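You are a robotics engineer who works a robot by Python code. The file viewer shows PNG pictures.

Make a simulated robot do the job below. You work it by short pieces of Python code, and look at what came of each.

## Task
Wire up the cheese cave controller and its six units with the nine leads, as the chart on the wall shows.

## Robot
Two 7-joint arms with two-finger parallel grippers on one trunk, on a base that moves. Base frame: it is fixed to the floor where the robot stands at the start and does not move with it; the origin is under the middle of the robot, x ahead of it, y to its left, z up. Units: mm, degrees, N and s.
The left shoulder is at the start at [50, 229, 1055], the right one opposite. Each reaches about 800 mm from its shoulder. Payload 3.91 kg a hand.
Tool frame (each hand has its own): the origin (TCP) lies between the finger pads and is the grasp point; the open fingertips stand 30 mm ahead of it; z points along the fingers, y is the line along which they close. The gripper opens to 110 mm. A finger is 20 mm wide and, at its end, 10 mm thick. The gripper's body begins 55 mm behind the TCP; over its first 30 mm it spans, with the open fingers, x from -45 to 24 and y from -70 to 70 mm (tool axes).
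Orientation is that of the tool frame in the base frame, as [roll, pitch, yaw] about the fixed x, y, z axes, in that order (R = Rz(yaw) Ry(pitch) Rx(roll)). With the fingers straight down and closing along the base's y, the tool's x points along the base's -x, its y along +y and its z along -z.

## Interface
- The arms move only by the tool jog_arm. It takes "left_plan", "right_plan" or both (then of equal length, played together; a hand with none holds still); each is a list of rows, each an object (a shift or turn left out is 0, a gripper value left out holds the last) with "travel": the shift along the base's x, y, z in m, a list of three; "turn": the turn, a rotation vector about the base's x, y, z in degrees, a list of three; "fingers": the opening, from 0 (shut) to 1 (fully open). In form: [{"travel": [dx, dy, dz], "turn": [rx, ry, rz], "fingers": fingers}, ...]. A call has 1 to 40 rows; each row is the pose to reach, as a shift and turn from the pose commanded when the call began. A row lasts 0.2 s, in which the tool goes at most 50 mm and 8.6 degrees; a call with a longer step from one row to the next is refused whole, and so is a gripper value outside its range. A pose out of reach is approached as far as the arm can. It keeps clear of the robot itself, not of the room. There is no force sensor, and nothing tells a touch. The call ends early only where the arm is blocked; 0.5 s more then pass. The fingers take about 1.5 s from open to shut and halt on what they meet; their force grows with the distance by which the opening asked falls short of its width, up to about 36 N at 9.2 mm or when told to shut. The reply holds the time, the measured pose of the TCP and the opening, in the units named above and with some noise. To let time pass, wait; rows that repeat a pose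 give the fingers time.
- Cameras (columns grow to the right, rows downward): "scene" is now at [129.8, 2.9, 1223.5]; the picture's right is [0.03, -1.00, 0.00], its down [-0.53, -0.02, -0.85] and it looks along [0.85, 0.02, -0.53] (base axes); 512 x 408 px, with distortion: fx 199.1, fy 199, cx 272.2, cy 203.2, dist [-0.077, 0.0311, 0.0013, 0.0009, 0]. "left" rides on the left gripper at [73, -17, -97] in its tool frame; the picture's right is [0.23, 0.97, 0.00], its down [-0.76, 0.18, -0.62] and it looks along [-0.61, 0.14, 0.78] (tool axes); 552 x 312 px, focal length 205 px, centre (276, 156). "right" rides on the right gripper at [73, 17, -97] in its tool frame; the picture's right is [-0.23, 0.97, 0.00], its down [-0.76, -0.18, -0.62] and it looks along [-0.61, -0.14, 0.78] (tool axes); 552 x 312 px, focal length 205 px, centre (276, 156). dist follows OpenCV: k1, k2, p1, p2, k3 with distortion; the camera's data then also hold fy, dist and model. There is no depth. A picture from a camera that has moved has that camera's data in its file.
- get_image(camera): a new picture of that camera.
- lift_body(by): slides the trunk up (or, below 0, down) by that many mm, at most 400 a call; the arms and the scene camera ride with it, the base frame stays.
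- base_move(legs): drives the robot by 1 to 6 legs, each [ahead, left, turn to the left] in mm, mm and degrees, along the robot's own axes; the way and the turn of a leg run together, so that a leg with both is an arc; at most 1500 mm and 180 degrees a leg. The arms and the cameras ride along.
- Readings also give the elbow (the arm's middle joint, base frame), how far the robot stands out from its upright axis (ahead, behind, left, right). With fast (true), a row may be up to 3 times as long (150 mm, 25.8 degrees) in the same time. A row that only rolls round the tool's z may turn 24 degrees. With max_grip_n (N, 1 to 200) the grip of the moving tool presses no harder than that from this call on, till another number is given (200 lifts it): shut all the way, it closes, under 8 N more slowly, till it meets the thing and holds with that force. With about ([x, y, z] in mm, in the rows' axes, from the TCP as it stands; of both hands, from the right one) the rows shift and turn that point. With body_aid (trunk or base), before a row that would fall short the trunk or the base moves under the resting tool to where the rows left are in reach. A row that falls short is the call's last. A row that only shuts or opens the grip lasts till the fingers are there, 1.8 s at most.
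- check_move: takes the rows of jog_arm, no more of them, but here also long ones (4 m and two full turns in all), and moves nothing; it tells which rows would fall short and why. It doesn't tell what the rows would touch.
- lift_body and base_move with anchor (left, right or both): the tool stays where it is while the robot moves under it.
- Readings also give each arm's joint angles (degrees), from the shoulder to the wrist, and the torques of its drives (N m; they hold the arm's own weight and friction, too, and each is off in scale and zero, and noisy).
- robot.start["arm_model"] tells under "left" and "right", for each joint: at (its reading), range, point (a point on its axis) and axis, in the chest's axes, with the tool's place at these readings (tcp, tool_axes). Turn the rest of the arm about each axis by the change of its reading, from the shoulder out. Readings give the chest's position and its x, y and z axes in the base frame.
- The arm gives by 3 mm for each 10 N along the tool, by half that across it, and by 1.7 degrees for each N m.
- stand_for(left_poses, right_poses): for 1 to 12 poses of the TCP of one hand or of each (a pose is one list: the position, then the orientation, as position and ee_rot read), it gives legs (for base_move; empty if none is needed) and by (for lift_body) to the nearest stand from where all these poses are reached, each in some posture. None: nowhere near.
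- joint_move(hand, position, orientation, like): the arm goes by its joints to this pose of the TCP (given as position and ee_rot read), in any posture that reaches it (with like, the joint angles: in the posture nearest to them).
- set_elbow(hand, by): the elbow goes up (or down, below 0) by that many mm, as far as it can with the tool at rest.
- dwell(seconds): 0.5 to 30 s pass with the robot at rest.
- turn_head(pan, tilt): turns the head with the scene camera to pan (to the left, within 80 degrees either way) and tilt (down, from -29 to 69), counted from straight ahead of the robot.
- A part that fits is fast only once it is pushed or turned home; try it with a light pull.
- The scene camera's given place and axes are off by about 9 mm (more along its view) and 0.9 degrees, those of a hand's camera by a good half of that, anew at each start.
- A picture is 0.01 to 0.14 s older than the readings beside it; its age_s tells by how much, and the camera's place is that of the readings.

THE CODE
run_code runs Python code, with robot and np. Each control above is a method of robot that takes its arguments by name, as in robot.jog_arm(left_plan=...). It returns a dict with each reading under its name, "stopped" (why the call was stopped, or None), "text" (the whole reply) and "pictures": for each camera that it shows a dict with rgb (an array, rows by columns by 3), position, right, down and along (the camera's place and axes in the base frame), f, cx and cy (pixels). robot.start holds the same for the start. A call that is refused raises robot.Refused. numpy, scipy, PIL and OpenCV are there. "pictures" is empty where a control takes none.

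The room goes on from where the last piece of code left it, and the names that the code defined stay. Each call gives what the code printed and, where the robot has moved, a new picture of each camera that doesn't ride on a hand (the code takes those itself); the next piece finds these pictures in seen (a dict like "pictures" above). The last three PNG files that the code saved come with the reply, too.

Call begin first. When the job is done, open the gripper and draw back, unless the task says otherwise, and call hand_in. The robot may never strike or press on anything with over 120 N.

Request:
begin()

```text
The code runs in /workdir/runs/start0.
t: 0.0
left_position: [474.7, 216.5, 1058.7]
left_ee_rot: [180.0, 0.0, -180.0]
left_opening: 110.2
left_joint angles: [103.7, 40.3, -74.1, 88.0, -79.5, 114.7, -128.5]
left_joint torques: [9.51, -0.68, 6.8, -1.51, -0.1, 0.13, -0.15]
left_elbow: [290.4, 416.1, 1120.6]
right_position: [381.6, -166.6, 1072.8]
right_ee_rot: [-179.9, 0.0, -180.0]
right_opening: 110.1
right_joint angles: [105.6, 40.8, -69.3, 106.7, -68.0, 115.2, -107.0]
right_joint torques: [13.23, -1.78, 6.06, -2.24, 0.06, -0.12, -0.06]
right_elbow: [285.9, -416.9, 1126.5]
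trunk travel left (down, up): [-275.0, 228.0]
robot x, y, heading: [-2.3, 0.9, -0.2]
stands out: [522.0, 295.0, 484.0, 486.0]
chest position: [-0.2, 1.1, 1054.5]
chest axes: [[1.0, 0.0, 0.0], [0.0, 1.0, 0.0], [0.0, 0.0, 1.0]]
head pan, tilt: [1.7, 31.7]
at 0 s; pictures: scene
```

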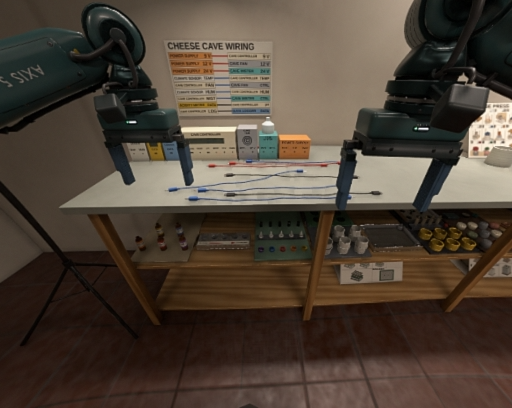

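```python
import cv2, json
from PIL import Image
print(robot.start.keys())
print(robot.start['arm_model'])
print(robot.start['text'])
def save(p,name,s=2):
    im=Image.fromarray(p['rgb']); im=im.resize((im.width*s,im.height*s),Image.LANCZOS); im.save(name)
for c in ['scene','left','right']:
    r=robot.get_image(camera=c)
    p=r['pictures'][c]
    print({k:v for k,v in p.items() if k!='rgb'})
    save(p,c+'.png',3 if c=='scene' else 2)
```

```text
dict_keys(['stopped', 'text', 't', 'left_position', 'left_ee_rot', 'left_opening', 'left_joint angles', 'left_joint torques', 'left_elbow', 'right_position', 'right_ee_rot', 'right_opening', 'right_joint angles', 'right_joint torques', 'right_elbow', 'trunk travel left (down, up)', 'robot x, y, heading', 'stands out', 'chest position', 'chest axes', 'head pan, tilt', 'pictures', 'arm_model'])
{'left': {'at': [103.67, 40.28, -74.14, 88.0, -79.46, 114.73, -128.45], 'range': [[-66.0, 170.0], [-23.0, 147.0], [-147.0, 147.0], [2.0, 144.0], [-164.0, 164.0], [-115.0, 115.0], [-172.0, 172.0]], 'point': [[50.0, 164.6, 0.0], [50.0, 229.0, 0.0], [118.9, 289.1, 16.8], [290.6, 414.8, 64.1], [359.3, 360.0, 107.7], [474.6, 215.0, 193.1], [474.6, 214.9, 138.1]], 'axis': [[0.0, -1.0, 0.0], [-0.2364, 0.0, 0.9717], [-0.7412, -0.6466, -0.1803], [0.3991, -0.2085, -0.8929], [-0.5653, 0.7108, -0.4187], [0.7828, 0.6223, -0.0004], [0.0001, 0.0005, 1.0]], 'slides': [False, False, False, False, False, False, False], 'tcp': [474.6, 214.9, 3.1], 'tool_axes': [[-1.0, -0.0006, 0.0001], [-0.0006, 1.0, -0.0005], [-0.0001, -0.0005, -1.0]]}, 'right': {'at': [105.58, 40.84, -69.3, 106.69, -67.96, 115.16, -106.98], 'range': [[-66.0, 170.0], [-23.0, 147.0], [-147.0, 147.0], [2.0, 144.0], [-164.0, 164.0], [-115.0, 115.0], [-172.0, 172.0]], 'point': [[50.0, -164.6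, 0.0], [50.0, -229.0, 0.0], [117.8, -289.8, 18.9], [285.8, -417.6, 73.1], [328.0, -342.9, 120.7], [381.9, -166.3, 207.4], [381.9, -166.3, 152.4]], 'axis': [[0.0, -1.0, 0.0], [0.2686, 0.0, -0.9633], [0.7287, -0.654, 0.2032], [-0.4739, -0.2674, 0.839], [0.2643, 0.8657, 0.4252], [-0.9564, 0.292, 0.0], [0.0, 0.0, -1.0]], 'slides': [False, False, False, False, False, False, False], 'tcp': [381.9, -166.3, 17.4], 'tool_axes': [[-1.0, 0.0, 0.0], [0.0, 1.0, 0.0], [0.0, 0.0, -1.0]]}}
t: 0.0
left_position: [474.7, 216.5, 1058.7]
left_ee_rot: [180.0, 0.0, -180.0]
left_opening: 110.2
left_joint angles: [103.7, 40.3, -74.1, 88.0, -79.5, 114.7, -128.5]
left_joint torques: [9.51, -0.68, 6.8, -1.51, -0.1, 0.13, -0.15]
left_elbow: [290.4, 416.1, 1120.6]
right_position: [381.6, -166.6, 1072.8]
right_ee_rot: [-179.9, 0.0, -180.0]
right_opening: 110.1
right_joint angles: [105.6, 40.8, -69.3, 106.7, -68.0, 115.2, -107.0]
right_joint torques: [13.23, -1.78, 6.06, -2.24, 0.06, -0.12, -0.06]
right_elbow: [285.9, -416.9, 1126.5]
trunk travel left (down, up): [-275.0, 228.0]
robot x, y, heading: [-2.3, 0.9, -0.2]
stands out: [522.0, 295.0, 484.0, 486.0]
chest position: [-0.2, 1.1, 1054.5]
chest axes: [[1.0, 0.0, 0.0], [0.0, 1.0, 0.0], [0.0, 0.0, 1.0]]
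head pan, tilt: [1.7, 31.7]
{'position': array([ 129.8,    2.9, 1223.5]), 'right': array([ 0.0293, -0.9996,  0.    ]), 'down': array([-0.5255, -0.0154, -0.8506]), 'along': array([ 0.8503,  0.0249, -0.5258]), 'f': 199.1, 'cx': 272.2, 'cy': 203.2, 'fy': 199.0, 'dist': array([-0.077 ,  0.0311,  0.0013,  0.0009,  0.    ]), 'model': 'radial', 'age_s': 0.044}
{'position': array([ 401.5,  198.3, 1155.5]), 'right': array([-2.267e-01,  9.739e-01,  4.000e-04]), 'down': array([0.7621, 0.1771, 0.6228]), 'along': array([ 0.6065,  0.1415, -0.7824]), 'f': 205.4, 'cx': 276.0, 'cy': 156.0, 'age_s': 0.034}
{'position': array([ 308.8, -149.6, 1168.4]), 'right': array([2.270e-01, 9.739e-01, 8.000e-04]), 'down': array([ 0.7619, -0.1781,  0.6226]), 'along': array([ 0.6065, -0.1408, -0.7825]), 'f': 205.4, 'cx': 276.0, 'cy': 156.0, 'age_s': 0.03}
at 0 s; pictures: scene.png, left.png, right.png
```

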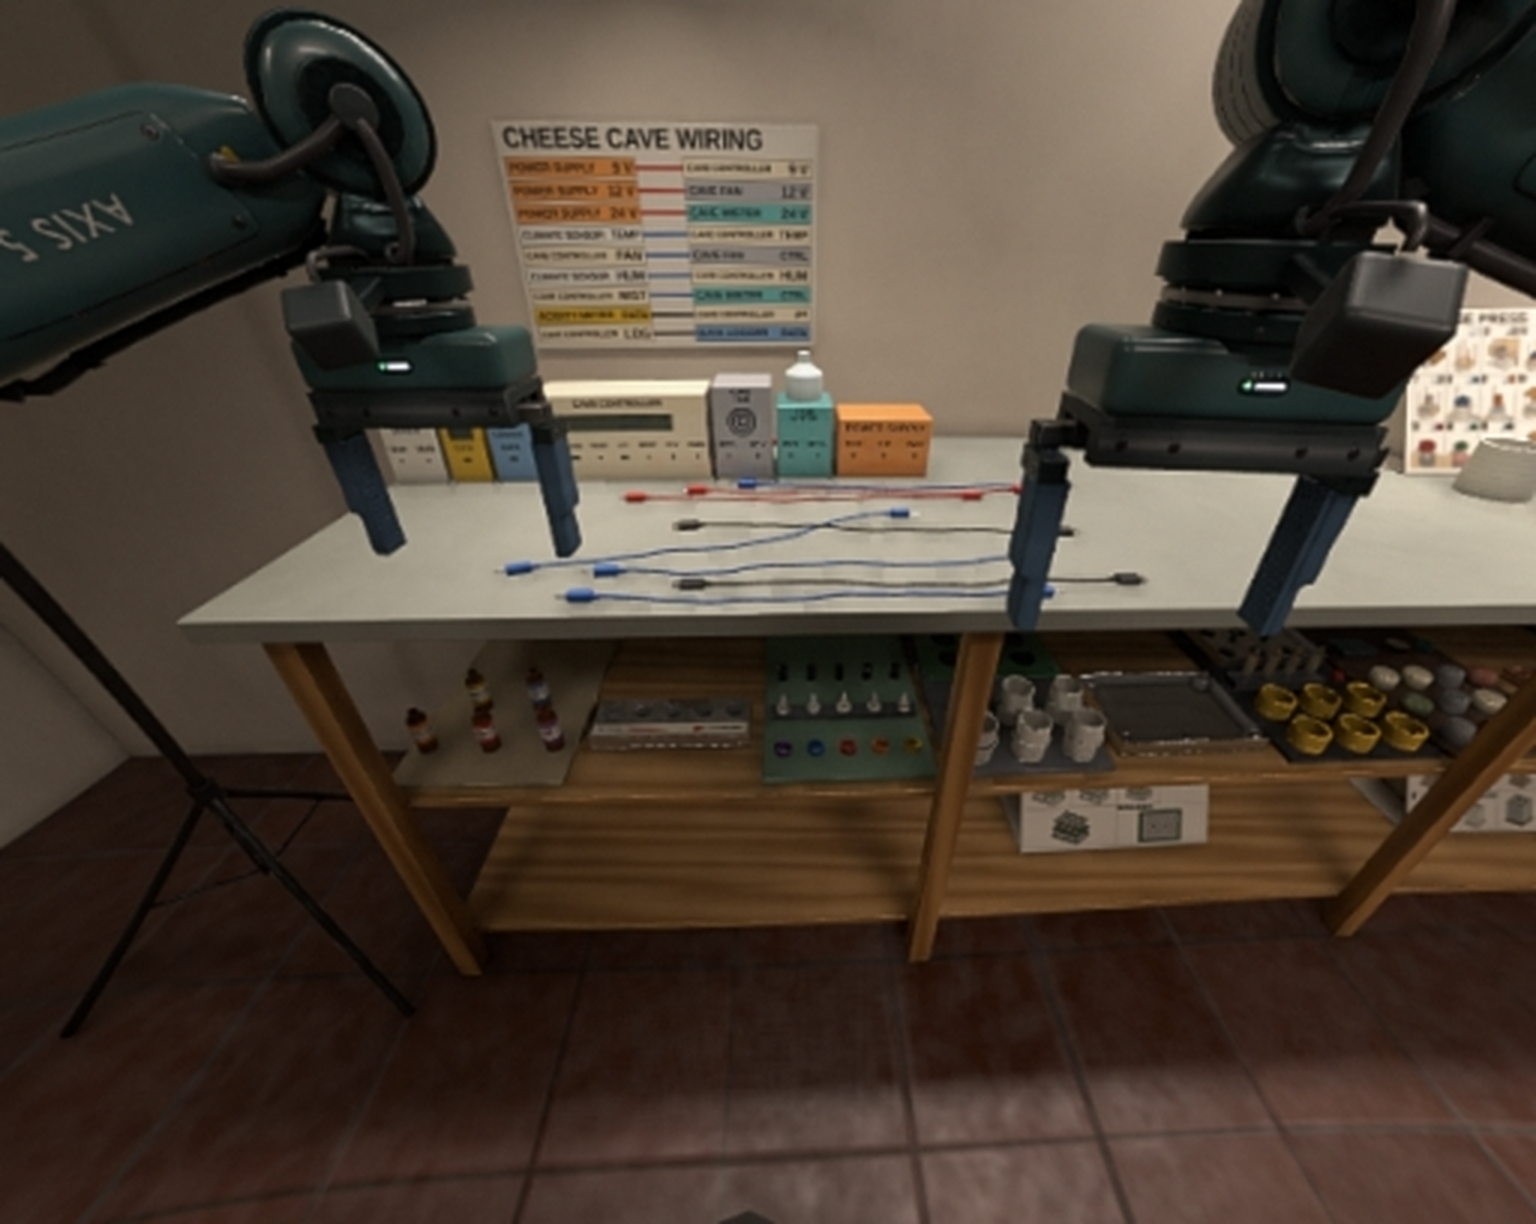

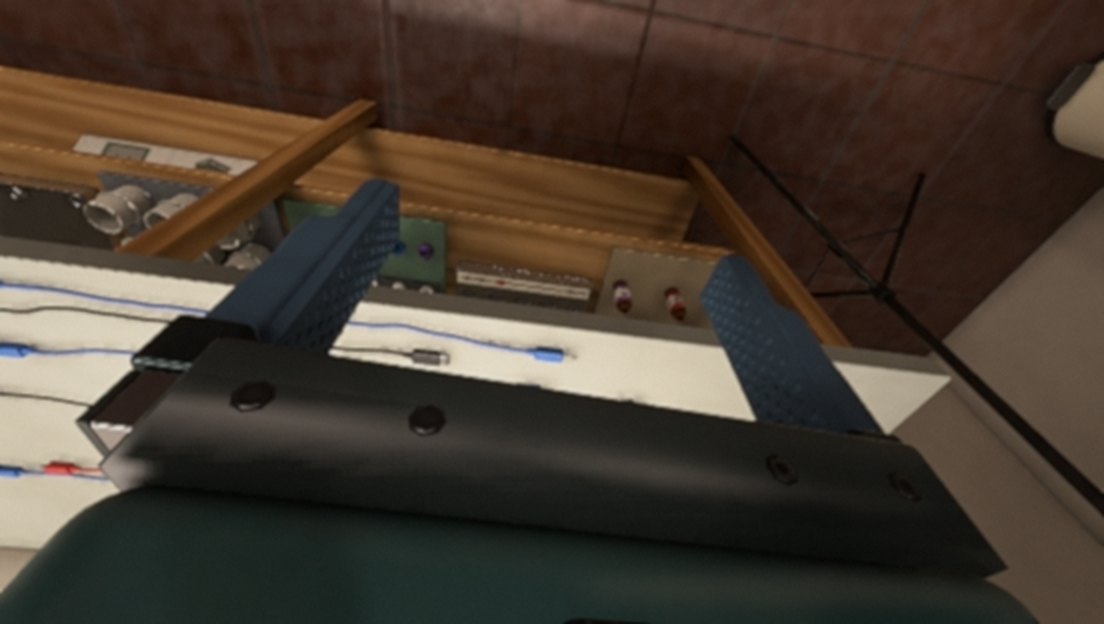

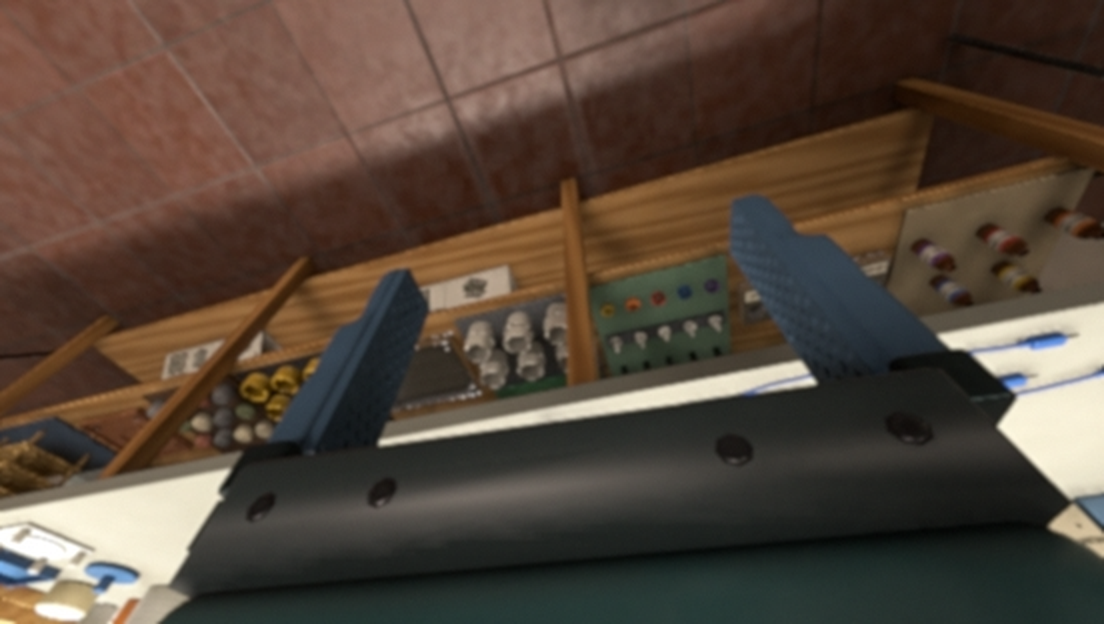

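```python
from scipy.spatial.transform import Rotation as Rot
np.set_printoptions(precision=2,suppress=True,linewidth=150)
def ray(p,u,v):
    if 'dist' in p:
        K=np.array([[p['f'],0,p['cx']],[0,p['fy'],p['cy']],[0,0,1]])
        x,y=cv2.undistortPointsIter(np.array([[[u,v]]],float),K,np.array(p['dist']),None,None,(3,100,1e-9))[0,0]
    else:
        x=(u-p['cx'])/p['f']; y=(v-p['cy'])/p['f']
    d=np.array(p['right'])*x+np.array(p['down'])*y+np.array(p['along'])
    return np.array(p['position'],float),d/np.linalg.norm(d)
def proj(p,P):
    P=np.atleast_2d(np.array(P,float))-p['position']
    c=np.stack([P@p['right'],P@p['down'],P@p['along']],1)
    if 'dist' in p:
        K=np.array([[p['f'],0,p['cx']],[0,p['fy'],p['cy']],[0,0,1]])
        uv=cv2.projectPoints(c,np.zeros(3),np.zeros(3),K,np.array(p['dist']))[0][:,0]
    else:
        uv=c[:,:2]/c[:,2:]*p['f']+[p['cx'],p['cy']]
    return uv[0] if len(uv)==1 else uv
def tri(obs):
    A=np.zeros((3,3));b=np.zeros(3);rs=[]
    for p,u,v in obs:
        o,d=ray(p,u,v);M=np.eye(3)-np.outer(d,d);A+=M;b+=M@o;rs.append((o,M))
    X=np.linalg.solve(A,b)
    return X,np.array([np.linalg.norm(M@(X-o)) for o,M in rs])
def onplane(p,u,v,z,ax=2):
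    o,d=ray(p,u,v);return o+d*(z-o[ax])/d[ax]
P0={c:robot.get_image(camera=c)['pictures'][c] for c in ['scene','left','right']}
print(tri([(P0['scene'],60,208.3),(P0['left'],474,189)]))
print(tri([(P0['scene'],580/3,596/3),(P0['left'],548/2,354/2),(P0['right'],1043/2,341/2)]))
print(tri([(P0['scene'],690/3,584/3),(P0['left'],427/2,357/2)]))
```

```text
(array([595.77, 646.47, 898.85]), array([17.86, 17.86]))
(array([673.08, 260.96, 884.48]), array([21.23, 10.28, 13.97]))
(array([655.29, 150.79, 922.28]), array([4.91, 4.91]))
at 0 s; pictures: none, as the robot has not moved
```

```python
S=P0['scene']
for z in [870,900]:
  print(z)
  for n,(u,v) in dict(corner=(180,625),edge1=(700,616),edge2=(1500,606),backedge=(980,437),uL=(390,483),uR=(927,476),ctrlR=(712,478),b1=(580,596),k1=(690,584),k1b=(1128,578),red=(635,497),redb=(970,495),blue=(748,484)).items():
    print(' ',n,onplane(S,u/3,v/3,z))
im=Image.fromarray(S['rgb']).crop((150,30,290,125)).resize((1400,950),Image.BICUBIC);im.save('chart.png')
```

```text
870
  corner [649.02 743.37 870.  ]
  edge1 [684.22 148.65 870.  ]
  edge2 [ 736.04 -794.64  870.  ]
  backedge [1422.92 -312.88  870.  ]
  uL [1118.33  808.78  870.  ]
  uR [1160.59 -163.79  870.  ]
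  ctrlR [1139.    217.64  870.  ]
  b1 [724.17 300.75 870.  ]
  k1 [756.2  175.15 870.  ]
  k1b [ 789.03 -369.33  870.  ]
  red [1045.45  328.8   870.  ]
  redb [1069.14 -222.97  870.  ]
  blue [1109.05  149.68  870.  ]
900
  corner [604.96 680.53 900.  ]
  edge1 [637.17 136.28 900.  ]
  edge2 [ 684.59 -726.96  900.  ]
  backedge [1313.18 -286.09  900.  ]
  uL [1034.44  740.39  900.  ]
  uR [1073.11 -149.64  900.  ]
  ctrlR [1053.35  199.41  900.  ]
  b1 [673.73 275.47 900.  ]
  k1 [703.04 160.53 900.  ]
  k1b [ 733.09 -337.74  900.  ]
  red [967.74 301.14 900.  ]
  redb [ 989.42 -203.8   900.  ]
  blue [1025.94  137.22  900.  ]
at 0 s; pictures: chart.png
```

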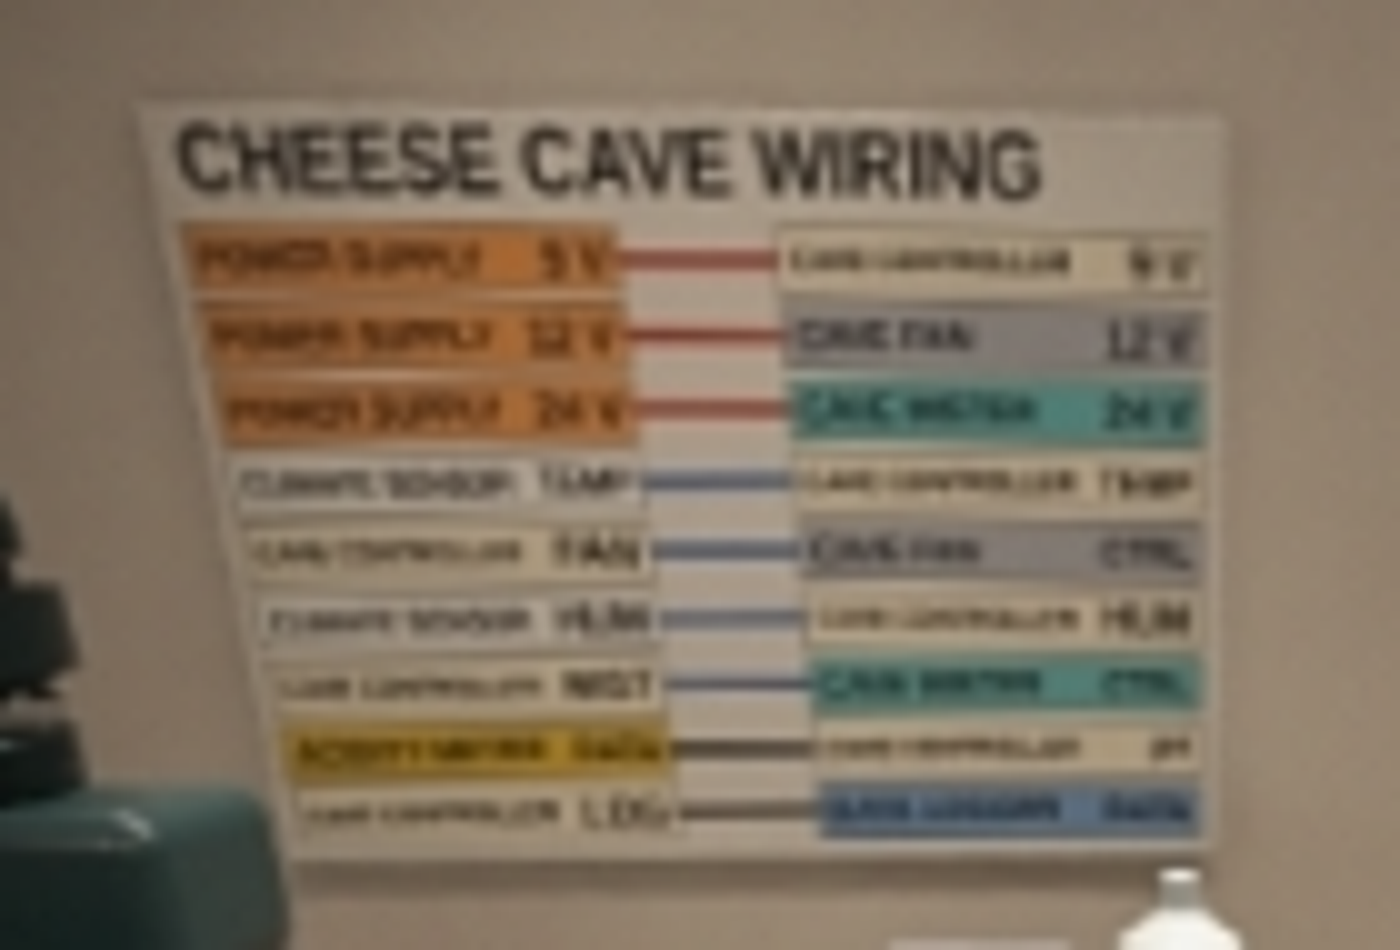

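```python
import time
ims=[]
for pan,tilt in [(70,35),(-70,35),(0,69),(15,10)]:
    r=robot.turn_head(pan=pan,tilt=tilt)
    p=robot.get_image(camera='scene')['pictures']['scene']; ims.append(p['rgb'])
    print(p['position'],p['along'])
Image.fromarray(np.vstack([np.hstack(ims[:2]),np.hstack(ims[2:])])).resize((1536,1224),Image.LANCZOS).save('look.png')
print(r['text'])
```

```text
[  63.1   92.5 1217.7] [ 0.28  0.77 -0.57]
[  63.1  -92.5 1217.7] [ 0.28 -0.77 -0.57]
[  89.9    0.  1169.6] [ 0.36 -0.   -0.93]
[ 131.3   27.3 1262.9] [ 0.95  0.25 -0.17]
t: 7.9
left_position: [474.7, 216.5, 1058.7]
left_ee_rot: [180.0, 0.0, -180.0]
left_opening: 110.2
left_joint angles: [103.7, 40.3, -74.1, 88.0, -79.5, 114.7, -128.5]
left_joint torques: [9.52, -0.64, 6.71, -1.27, -0.15, 0.12, -0.13]
left_elbow: [290.4, 416.1, 1120.6]
right_position: [381.6, -166.6, 1072.8]
right_ee_rot: [-179.9, 0.0, -180.0]
right_opening: 110.1
right_joint angles: [105.6, 40.8, -69.3, 106.7, -68.0, 115.2, -107.0]
right_joint torques: [13.14, -1.79, 6.08, -2.29, 0.06, -0.1, -0.07]
right_elbow: [285.9, -416.9, 1126.5]
trunk travel left (down, up): [-275.0, 228.0]
robot x, y, heading: [-2.3, 0.9, -0.2]
stands out: [522.0, 295.0, 484.0, 486.0]
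chest position: [-0.2, 1.1, 1054.5]
chest axes: [[1.0, 0.0, 0.0], [0.0, 1.0, 0.0], [0.0, 0.0, 1.0]]
head pan, tilt: [15.0, 10.1]
at 8 s; pictures: scene, look.png
```

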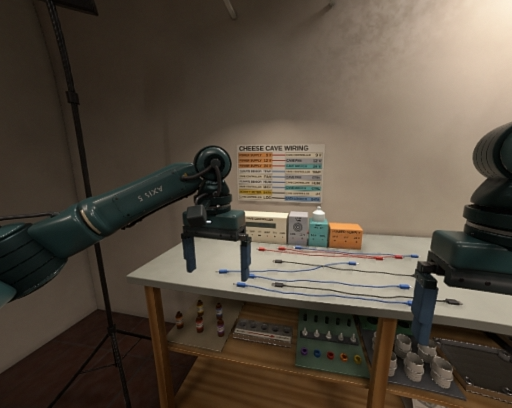

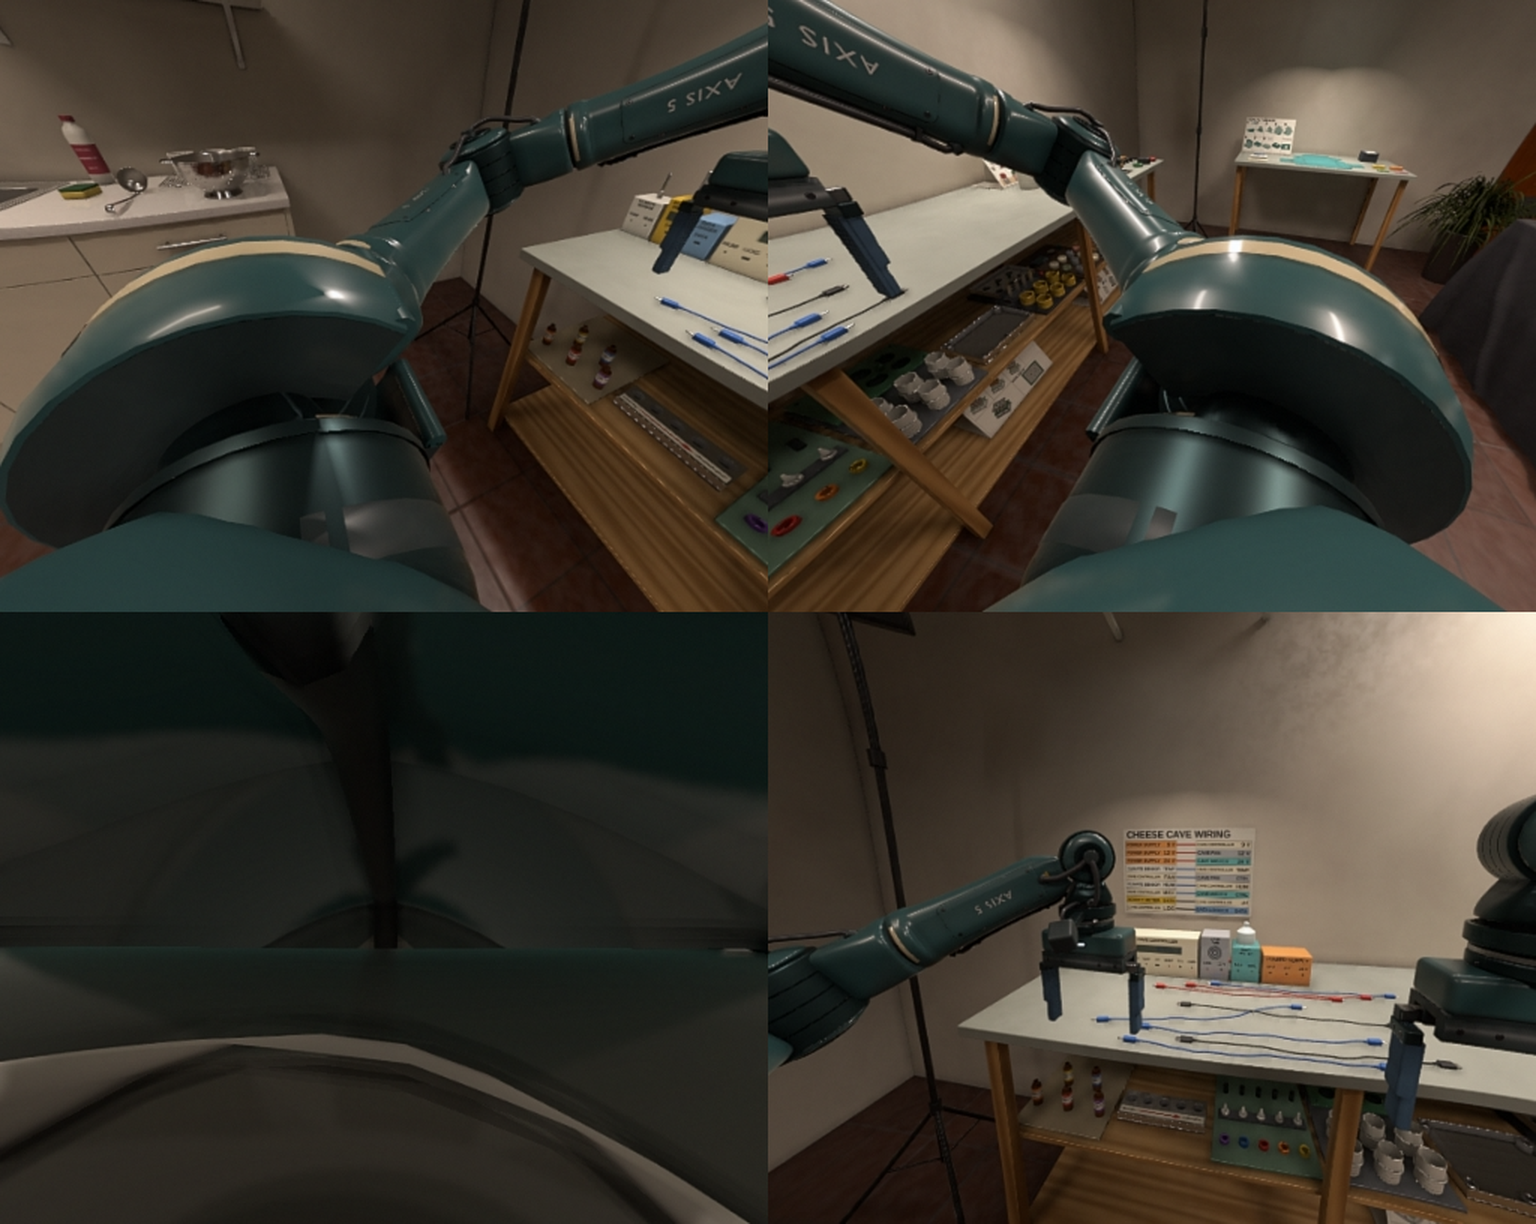

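```python
from scipy.optimize import least_squares
AM=robot.start['arm_model']
def fk(h,q,full=False):
    m=AM[h];R=np.eye(3);t=np.zeros(3);pts=[]
    for i in range(7):
        a=np.array(m['axis'][i]);a=a/np.linalg.norm(a);p=np.array(m['point'][i])
        pts.append(R@p+t)
        Ri=Rot.from_rotvec(a*np.radians(q[i]-m['at'][i])).as_matrix()
        t=R@(p-Ri@p)+t;R=R@Ri
    P=R@np.array(m['tcp'])+t;T=R@np.array(m['tool_axes']).T
    return (P,T,pts) if full else (P,T)
def ik(h,P,T,q0,w=0.02):
    rg=np.array(AM[h]['range']);mid=rg.mean(1);half=(rg[:,1]-rg[:,0])/2
    def f(q):
        p,t=fk(h,q)
        return np.r_[p-P,3*np.degrees(Rot.from_matrix(t@T.T).as_rotvec()),w*20*((q-mid)/half)**3]
    s=least_squares(f,np.clip(q0,rg[:,0]+1.1,rg[:,1]-1.1),bounds=(rg[:,0]+1,rg[:,1]-1))
    return s.x,np.linalg.norm(s.fun[:6])
def RT(yaw,tilt,roll=0):
    # camera on top / far side; fingers point to heading yaw, tilted from the vertical by tilt; roll about the heading
    return (Rot.from_euler('z',yaw,degrees=True)*Rot.from_euler('x',roll,degrees=True)*Rot.from_euler('xyz',[180,-tilt,0],degrees=True)).as_matrix()
def rpy(T): return Rot.from_matrix(T).as_euler('xyz',degrees=True)
def Rof(e): return Rot.from_euler('xyz',e,degrees=True).as_matrix()
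for h,s in [('left',1),('right',-1)]:
    q0=np.array(AM[h]['at']);q0[6]+=180
    print(h,fk(h,q0))
for dz in [-150,-250,-350]:
  print('dz',dz)
  for P,yaw in [((720,150),0),((720,0),0),((720,-150),0),((720,350),0),((400,100),-90),((400,-100),-90),((600,100),-90),((600,-100),-90),((400,400),90),((600,400),90),((600,200),90)]:
    q0=np.array(AM['left']['at']);q0[6]+=180
    q,e=ik('left',np.array([P[0],P[1],dz]),RT(yaw,45),q0)
    print(P,yaw,q.round(0),round(e,1),fk('left',q,True)[2][3].round(0))
```

```text
left (array([474.57, 214.77,   3.1 ]), array([[ 1.,  0., -0.],
       [ 0., -1., -0.],
       [-0.,  0., -1.]]))
right (array([ 381.9, -166.3,   17.4]), array([[ 1.,  0.,  0.],
       [ 0., -1.,  0.],
       [ 0.,  0., -1.]]))
dz -150
(720, 150) 0 [  92.   22.  -97.   63. -120.   54.   53.] 0.0 [344. 328.   7.]
(720, 0) 0 [  92.   -2.  -99.   43. -119.   56.   58.] 0.0 [359. 196.   7.]
(720, -150) 0 [  87.  -22.  -90.   24. -129.   50.   57.] 39.8 [330.  94. -15.]
(720, 350) 0 [  86.   42.  -86.   60. -110.   47.   24.] 0.0 [294. 421. -14.]
(400, 100) -90 [ 72.  57. -71. 118. -72.  59. -37.] 0.0 [228. 478. -51.]
(400, -100) -90 [ 80.  22. -82. 106. -91.  52. -10.] 0.0 [341. 327. -48.]
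(600, 100) -90 [ 84.  29. -80.  59. -58.  72. -66.] 0.0 [329. 363. -28.]
(600, -100) -90 [ 85.   1. -81.  42. -63.  64. -57.] 0.0 [359. 215. -24.]
(400, 400) 90 [ 116.   59. -124.  117. -110.  110.  142.] 0.0 [212. 486.  66.]
(600, 400) 90 [ 101.   30. -116.   59. -112.   98.  116.] 0.0 [324. 370.  42.]
(600, 200) 90 [ 100.    4. -119.   48.  -98.  105.  127.] 0.0 [357. 233.  45.]
dz -250
(720, 150) 0 [  82.   20.  -99.   58. -128.   45.   59.] 0.0 [345. 316. -43.]
(720, 0) 0 [  82.   -6. -102.   35. -125.   47.   61.] 0.0 [353. 178. -49.]
(720, -150) 0 [  76.  -22.  -90.   22. -140.   42.   62.] 48.7 [322.  94. -67.]
(720, 350) 0 [  77.   39.  -87.   54. -113.   37.   26.] 0.0 [296. 409. -58.]
(400, 100) -90 [ 55.  55. -70. 113. -81.  54. -45.] 0.0 [ 214.  471. -105.]
(400, -100) -90 [  66.   22.  -83.  102. -101.   48.  -16.] 0.0 [ 321.  324. -119.]
(600, 100) -90 [ 72.  26. -77.  54. -63.  68. -75.] 0.0 [324. 349. -83.]
(600, -100) -90 [ 75.  -3. -80.  34. -66.  60. -67.] 0.0 [349. 196. -76.]
(400, 400) 90 [  93.   58. -116.  113. -122.  106.  147.] 0.0 [228. 483.   1.]
(600, 400) 90 [  88.   28. -112.   53. -118.   91.  120.] 0.0 [331. 360. -19.]
(600, 200) 90 [  86.    2. -114.   41. -109.  101.  130.] 0.0 [359. 223. -27.]
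dz -350
(720, 150) 0 [  72.   13. -102.   43. -133.   34.   61.] 0.0 [341. 278. -97.]
(720, 0) 0 [  68.  -18.  -88.    8. -137.   32.   51.] 8.5 [ 318.  116. -109.]
(720, -150) 0 [  66.  -22.  -90.   17. -150.   33.   67.] 70.3 [ 307.   94. -112.]
(720, 350) 0 [  67.   30.  -87.   38. -109.   25.   18.] 0.0 [ 306.  369. -107.]
(400, 100) -90 [ 43.  49. -70. 103. -86.  48. -56.] 0.0 [ 202.  452. -153.]
(400, -100) -90 [  54.   19.  -84.   91. -106.   43.  -27.] 0.0 [ 292.  312. -176.]
(600, 100) -90 [ 63.  18. -74.  37. -64.  66. -88.] 0.0 [ 321.  307. -129.]
(600, -100) -90 [ 68. -15. -78.   8. -62.  58. -88.] 7.6 [ 324.  131. -109.]
(400, 400) 90 [  72.   54. -108.  103. -133.  100.  149.] 0.0 [236. 469. -66.]
(600, 400) 90 [  74.   21. -108.   37. -123.   82.  119.] 0.0 [334. 321. -87.]
(600, 200) 90 [  70.  -12. -106.    8. -123.   88.  119.] 1.0 [ 329.  147. -109.]
at 8 s; pictures: none, as the robot has not moved
```

```python
ST={'r':robot.get_image(camera='scene')}
def upd(r):
    ST['r']=r
    if r.get('stopped'): print('STOPPED:',r['stopped'])
    return r
def pose(h):
    r=ST['r'];return np.array(r[h+'_position'],float),Rof(r[h+'_ee_rot'])
def rows_rel(dp,rv,step=30,rstep=6,fingers=None,n=None):
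    dp=np.array(dp,float);rv=np.array(rv,float)
    n=n or max(1,int(np.ceil(max(np.linalg.norm(dp)/step,np.linalg.norm(rv)/rstep))))
    rows=[]
    for i in range(1,n+1):
        row={'travel':list(dp*i/n/1000),'turn':list(rv*i/n)}
        if fingers is not None: row['fingers']=fingers
        rows.append(row)
    return rows
def rel(h,dp=(0,0,0),rv=(0,0,0),step=30,rstep=6,fingers=None,**kw):
    dp=np.array(dp,float);rv=np.array(rv,float)
    n=max(1,int(np.ceil(max(np.linalg.norm(dp)/step,np.linalg.norm(rv)/rstep))))
    k=int(np.ceil(n/40))
    for j in range(k):
        r=upd(robot.jog_arm(**{h+'_plan':rows_rel(dp/k,rv/k,step,rstep,fingers)},**kw))
        if r.get('stopped'): break
    return r
def goto(h,P,T=None,step=30,rstep=6,fingers=None,**kw):
    p,t=pose(h)
    rv=np.zeros(3) if T is None else Rot.from_matrix(T@t.T).as_rotvec(degrees=True)
    r=rel(h,np.array(P,float)-p,rv,step,rstep,fingers,**kw)
    p,t=pose(h)
    e=np.linalg.norm(p-P)
    if e>4: print('goto off by',p-P)
    return r
def info(h):
    r=ST['r'];print(h,r[h+'_position'],r[h+'_ee_rot'],'open',r[h+'_opening'],'q',r[h+'_joint angles'])
def pic(c):
    r=upd(robot.get_image(camera=c));p=r['pictures'][c]
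    if c!='scene':
        p['tcp']=np.array(r[c+'_position'],float);p['T']=Rof(r[c+'_ee_rot']);p['open']=r[c+'_opening']
    p['base']=r['robot x, y, heading'];p['cam']=c
    return p
upd(robot.turn_head(pan=0,tilt=35))
upd(robot.lift_body(by=100))
r=upd(robot.jog_arm(left_plan=rows_rel([0,0,0],[0,0,180],n=24),right_plan=rows_rel([90,-50,-14],[0,0,-180],n=24)))
info('left');info('right')
r=upd(robot.jog_arm(left_plan=rows_rel([30,0,0],[0,-45,0],n=8),right_plan=rows_rel([30,0,0],[0,-45,0],n=8)))
print(r['text'])
```

```text
left [474.8, 214.6, 1158.6] [180.0, 0.1, 0.1] open 110.2 q [126.9, 39.8, -108.3, 88.0, -62.6, 97.5, 45.6]
right [471.1, -216.8, 1157.6] [-179.9, 0.3, -0.1] open 110.1 q [128.9, 39.9, -111.0, 88.6, -61.0, 96.3, 44.8]
t: 18.5
left_position: [504.9, 215.7, 1157.4]
left_ee_rot: [179.6, -45.0, 0.1]
left_opening: 110.2
left_joint angles: [131.2, 53.4, -111.3, 118.0, -104.0, 69.6, 67.6]
left_joint torques: [6.7, -3.44, 6.63, -3.89, -0.53, -0.3, -0.17]
left_elbow: [207.8, 466.4, 1280.6]
right_position: [501.8, -215.8, 1158.5]
right_ee_rot: [180.0, -45.1, 0.0]
right_opening: 110.1
right_joint angles: [133.8, 53.2, -114.0, 118.5, -103.4, 68.5, 68.1]
right_joint torques: [10.97, -4.07, 6.62, -3.52, -0.44, -0.33, -0.12]
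right_elbow: [202.4, -462.8, 1286.1]
left joints allow a turn about the tool's z of: [240.0, -100.0]
right joints allow a turn about the tool's z of: [100.0, -240.0]
trunk travel left (down, up): [-375.0, 128.0]
robot x, y, heading: [-2.3, 0.9, -0.2]
stands out: [532.0, 295.0, 534.0, 534.0]
chest position: [-0.6, -1.1, 1154.3]
chest axes: [[1.0, 0.0, -0.0001], [0.0, 1.0, -0.0002], [0.0001, 0.0002, 1.0]]
head pan, tilt: [0.1, 35.1]
at 18 s; pictures: scene
```

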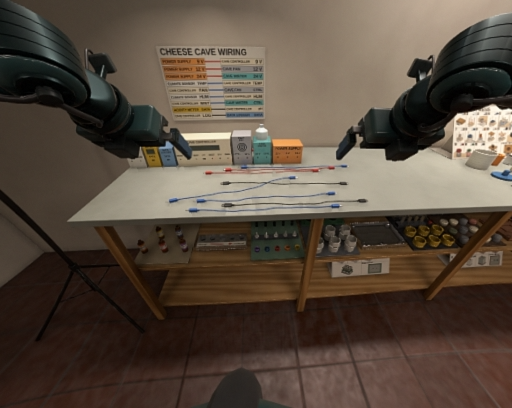

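```python
S1=pic('scene')
print(onplane(S1,240,369,200),onplane(S1,240,369,300),onplane(S1,240,369,400))
print(tri([(S1,67.5,221.5),(P0['scene'],60,208.3),(P0['left'],474,189)]))
r=upd(robot.base_move(legs=[[240,150,3.3]]))
print(r['text'])
S2=pic('scene');L2=pic('left');R2=pic('right')
save(S2,'scene.png',3);save(L2,'left.png');save(R2,'right.png')
```

```text
Traceback (most recent call last):
  File "code7", line 2, in <module>
    S1=pic('scene')
  File "code6", line 40, in pic
    p['base']=r['robot x, y, heading'];p['cam']=c
              ~^^^^^^^^^^^^^^^^^^^^^^^
KeyError: 'robot x, y, heading'
at 18 s; pictures: none, as the robot has not moved
```

```python
r=robot.get_image(camera='scene');print(r['text']);print(r.keys())
r=robot.get_image(camera='left');print(r['text']);print(r.keys())
```

```text
taken
dict_keys(['stopped', 'text', 'taken', 'pictures'])
taken
dict_keys(['stopped', 'text', 'taken', 'pictures'])
at 18 s; pictures: none, as the robot has not moved
```

```python
def upd(r):
    ST['r']={**ST['r'],**r}
    if r.get('stopped'): print('STOPPED:',r['stopped'])
    return r
upd(robot.dwell(seconds=0.5))
def pic(c):
    p=robot.get_image(camera=c)['pictures'][c];r=ST['r']
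    if c!='scene':
        p['tcp']=np.array(r[c+'_position'],float);p['T']=Rof(r[c+'_ee_rot']);p['open']=r[c+'_opening']
    p['base']=r['robot x, y, heading'];p['cam']=c
    return p
S1=pic('scene')
print(onplane(S1,240,369,200),onplane(S1,240,369,300),onplane(S1,240,369,400))
print(tri([(S1,67.5,221.5),(P0['scene'],60,208.3),(P0['left'],474,189)]))
r=upd(robot.base_move(legs=[[240,150,3.3]]))
print(r['text'])
S2=pic('scene');L2=pic('left');R2=pic('right')
save(S2,'scene.png',3);save(L2,'left.png');save(R2,'right.png')
```

```text
[406.72 147.44 200.  ] [381.75 134.25 300.  ] [356.78 121.06 400.  ]
(array([608.13, 672.67, 893.43]), array([15.69, 10.6 , 25.83]))
t: 21.2
left_position: [723.4, 397.0, 1156.7]
left_ee_rot: [179.6, -44.9, 3.3]
left_opening: 110.2
left_joint angles: [131.2, 53.4, -111.3, 118.0, -103.8, 69.7, 67.5]
left_joint torques: [7.11, -4.24, 7.06, -4.21, -0.61, -0.31, -0.19]
left_elbow: [410.9, 636.0, 1281.0]
right_position: [744.0, -33.0, 1158.2]
right_ee_rot: [-179.9, -45.0, 3.0]
right_opening: 110.1
right_joint angles: [133.7, 53.1, -114.0, 118.5, -103.3, 68.6, 68.0]
right_joint torques: [11.59, -3.72, 6.68, -3.67, -0.52, -0.37, -0.06]
right_elbow: [457.9, -297.8, 1288.3]
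trunk travel left (down, up): [-374.0, 129.0]
robot x, y, heading: [231.7, 154.5, 2.8]
stands out: [532.0, 295.0, 534.0, 534.0]
chest position: [232.4, 154.5, 1154.1]
chest axes: [[0.9985, 0.0548, -0.0003], [-0.0548, 0.9985, -0.0001], [0.0003, 0.0002, 1.0]]
head pan, tilt: [0.1, 35.1]
at 21 s; pictures: scene, scene.png, left.png, right.png
```

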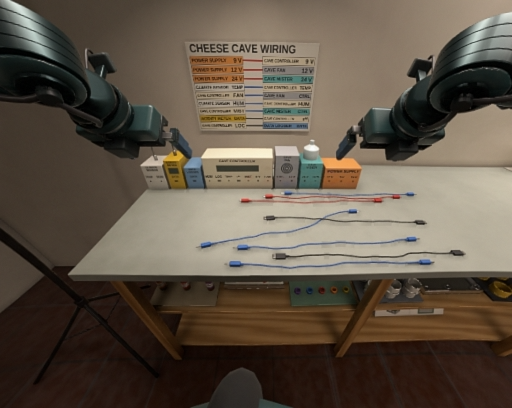

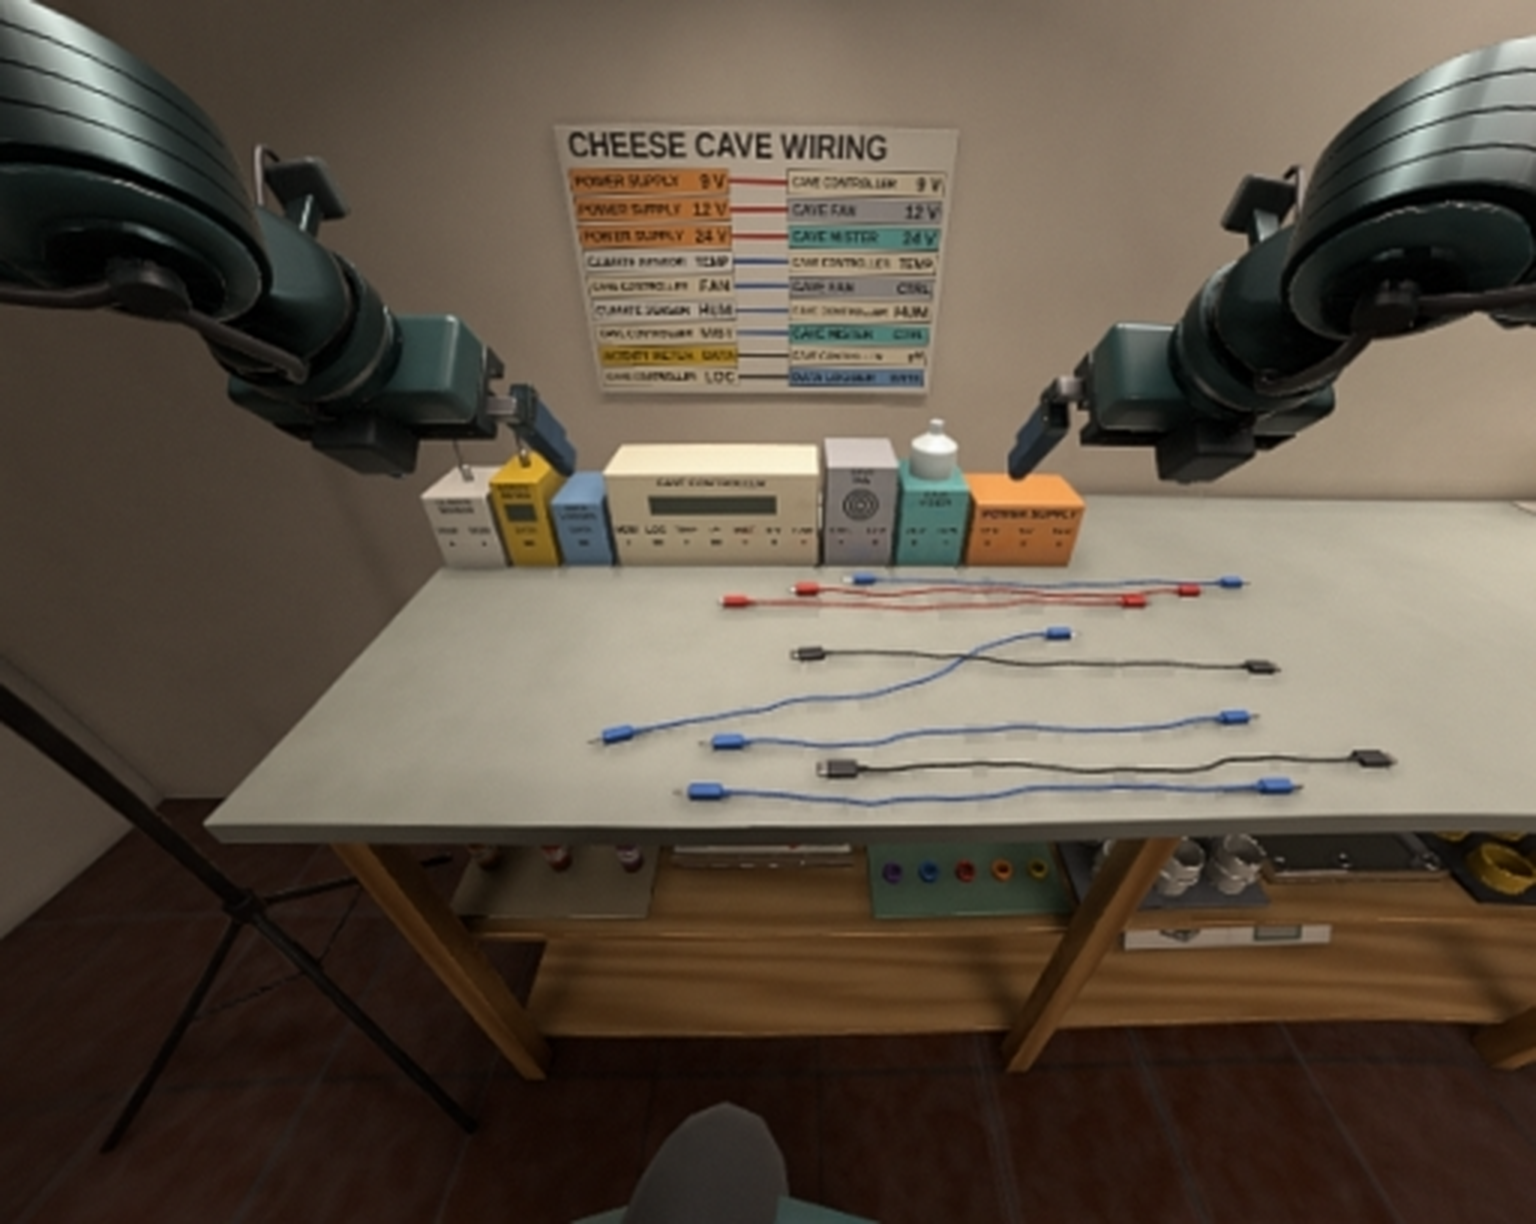

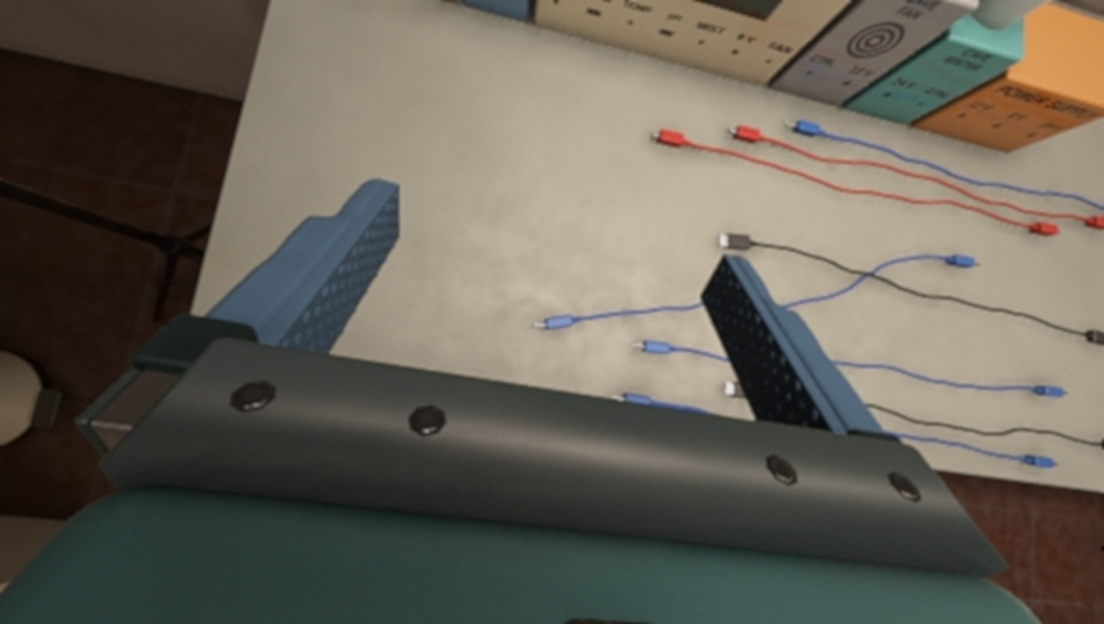

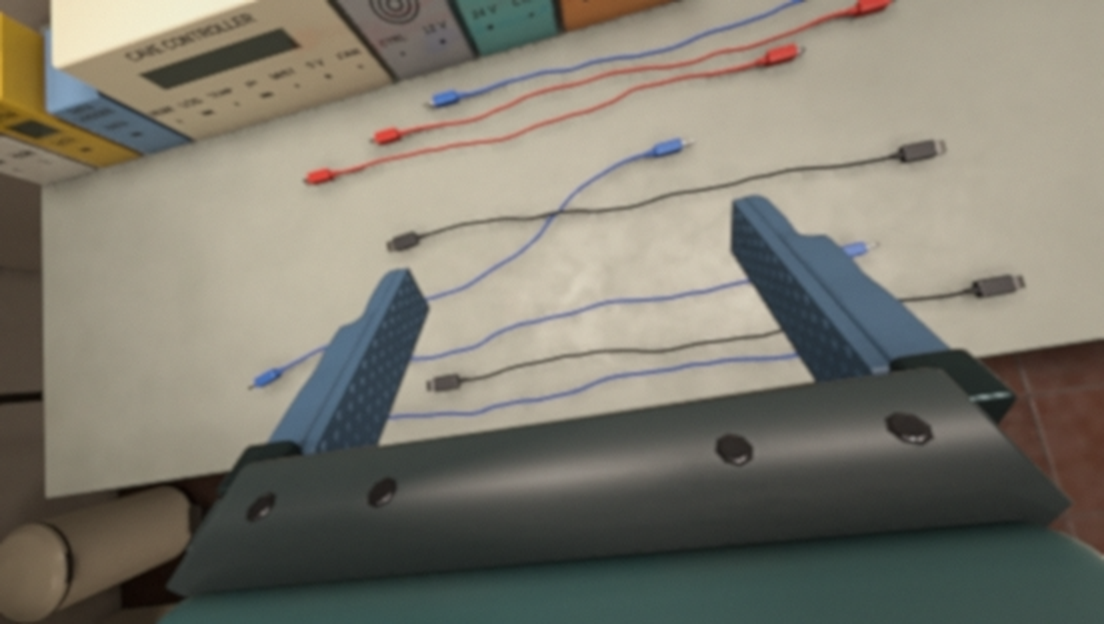

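```python
def T3(s=None,l=None,r=None):
    o=[]
    if s:o.append((S2,s[0]/3,s[1]/3))
    if l:o.append((L2,l[0]/2,l[1]/2))
    if r:o.append((R2,r[0]/2,r[1]/2))
    return tri(o)
print('red1L',T3((734,601),(670,138),(319,177)))
print('red2L',T3((805,589),(746,133),(387,136)))
print('blueL',T3((863,580),(807,128),(445,99)))
print('blackL',T3((810,654),(738,241),(405,241)))
print('blue diag R',T3((1058,634),(960,261),(667,148)))
print('blue diag L',T3((618,735),(559,322),(267,377)))
print('ctrl BR',T3((817,564),(768,85),(392,83)))
print('corner',T3((205,824),None,(47,497)))
print('mister top',tri([(S2,937/3,421/3),(P0['scene'],803/3,351/3)]))
print('ctrl top',tri([(S2,819/3,476/3),(P0['scene'],710/3,393/3)]))
Image.fromarray(P0['scene']['rgb']).crop((220,110,320,170)).resize((1000,600),Image.BICUBIC).save('a.png')
```

```text
red1L (array([971.01, 279.96, 882.73]), array([23.63,  6.41, 20.18]))
red2L (array([1004.7 ,  193.04,  882.4 ]), array([23.  ,  5.12, 20.47]))
blueL (array([1033.48,  119.27,  882.74]), array([20.53,  4.27, 18.96]))
blackL (array([880.87, 179.63, 878.51]), array([20.83,  5.52, 18.56]))
blue diag R (array([ 929.81, -107.7 ,  885.02]), array([14.48,  2.01, 15.97]))
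blue diag L (array([748.08, 356.76, 876.71]), array([22.98,  8.95, 17.37]))
ctrl BR (array([1064.12,  180.26,  886.82]), array([22.81,  6.35, 20.41]))
corner (array([629.64, 716.29, 849.97]), array([21.28, 21.28]))
mister top (array([1105.91,   52.96, 1086.15]), array([0.65, 0.65]))
ctrl top (array([1058.  ,  195.17, 1030.87]), array([3.82, 3.82]))
at 21 s; pictures: a.png
```

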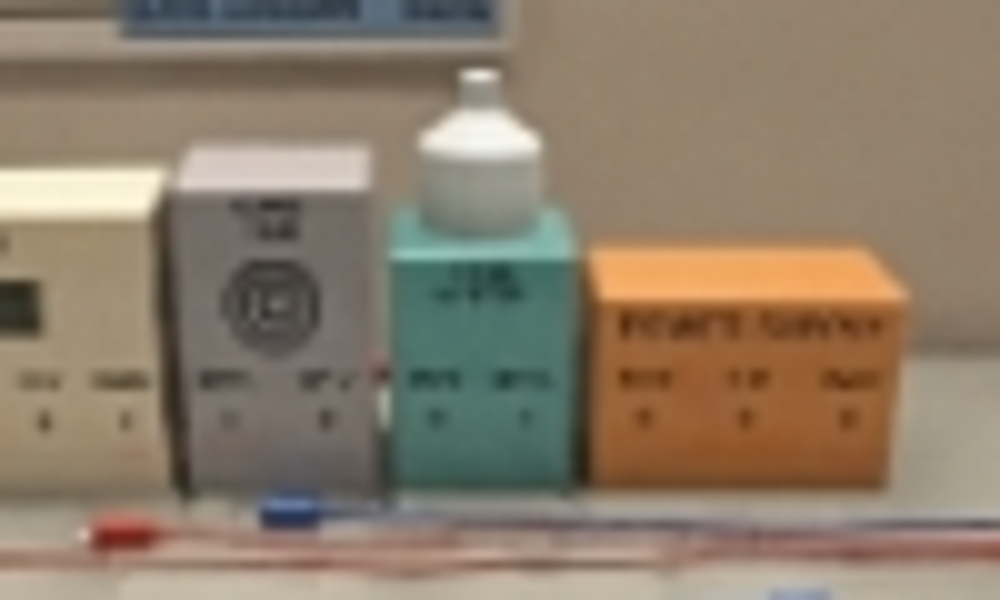

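```python
YAW=3.3
CAL={'left':[L2],'right':[R2],'scene':[S2]}
goto('right',[900,-30,1200],RT(YAW,45));p=pic('right');CAL['right'].append(p);save(p,'a.png')
goto('right',[1040,-30,1200],RT(YAW,55));p=pic('right');CAL['right'].append(p);save(p,'b.png');info('right')
```

```text
goto off by [ 1.   1.1 -3.9]
right [1041.0, -28.9, 1196.1] [179.4, -55.1, 4.4] open 110.1 q [105.8, 7.5, -100.1, 15.4, -86.3, 48.3, 9.2]
at 24 s; pictures: scene, a.png, b.png
```

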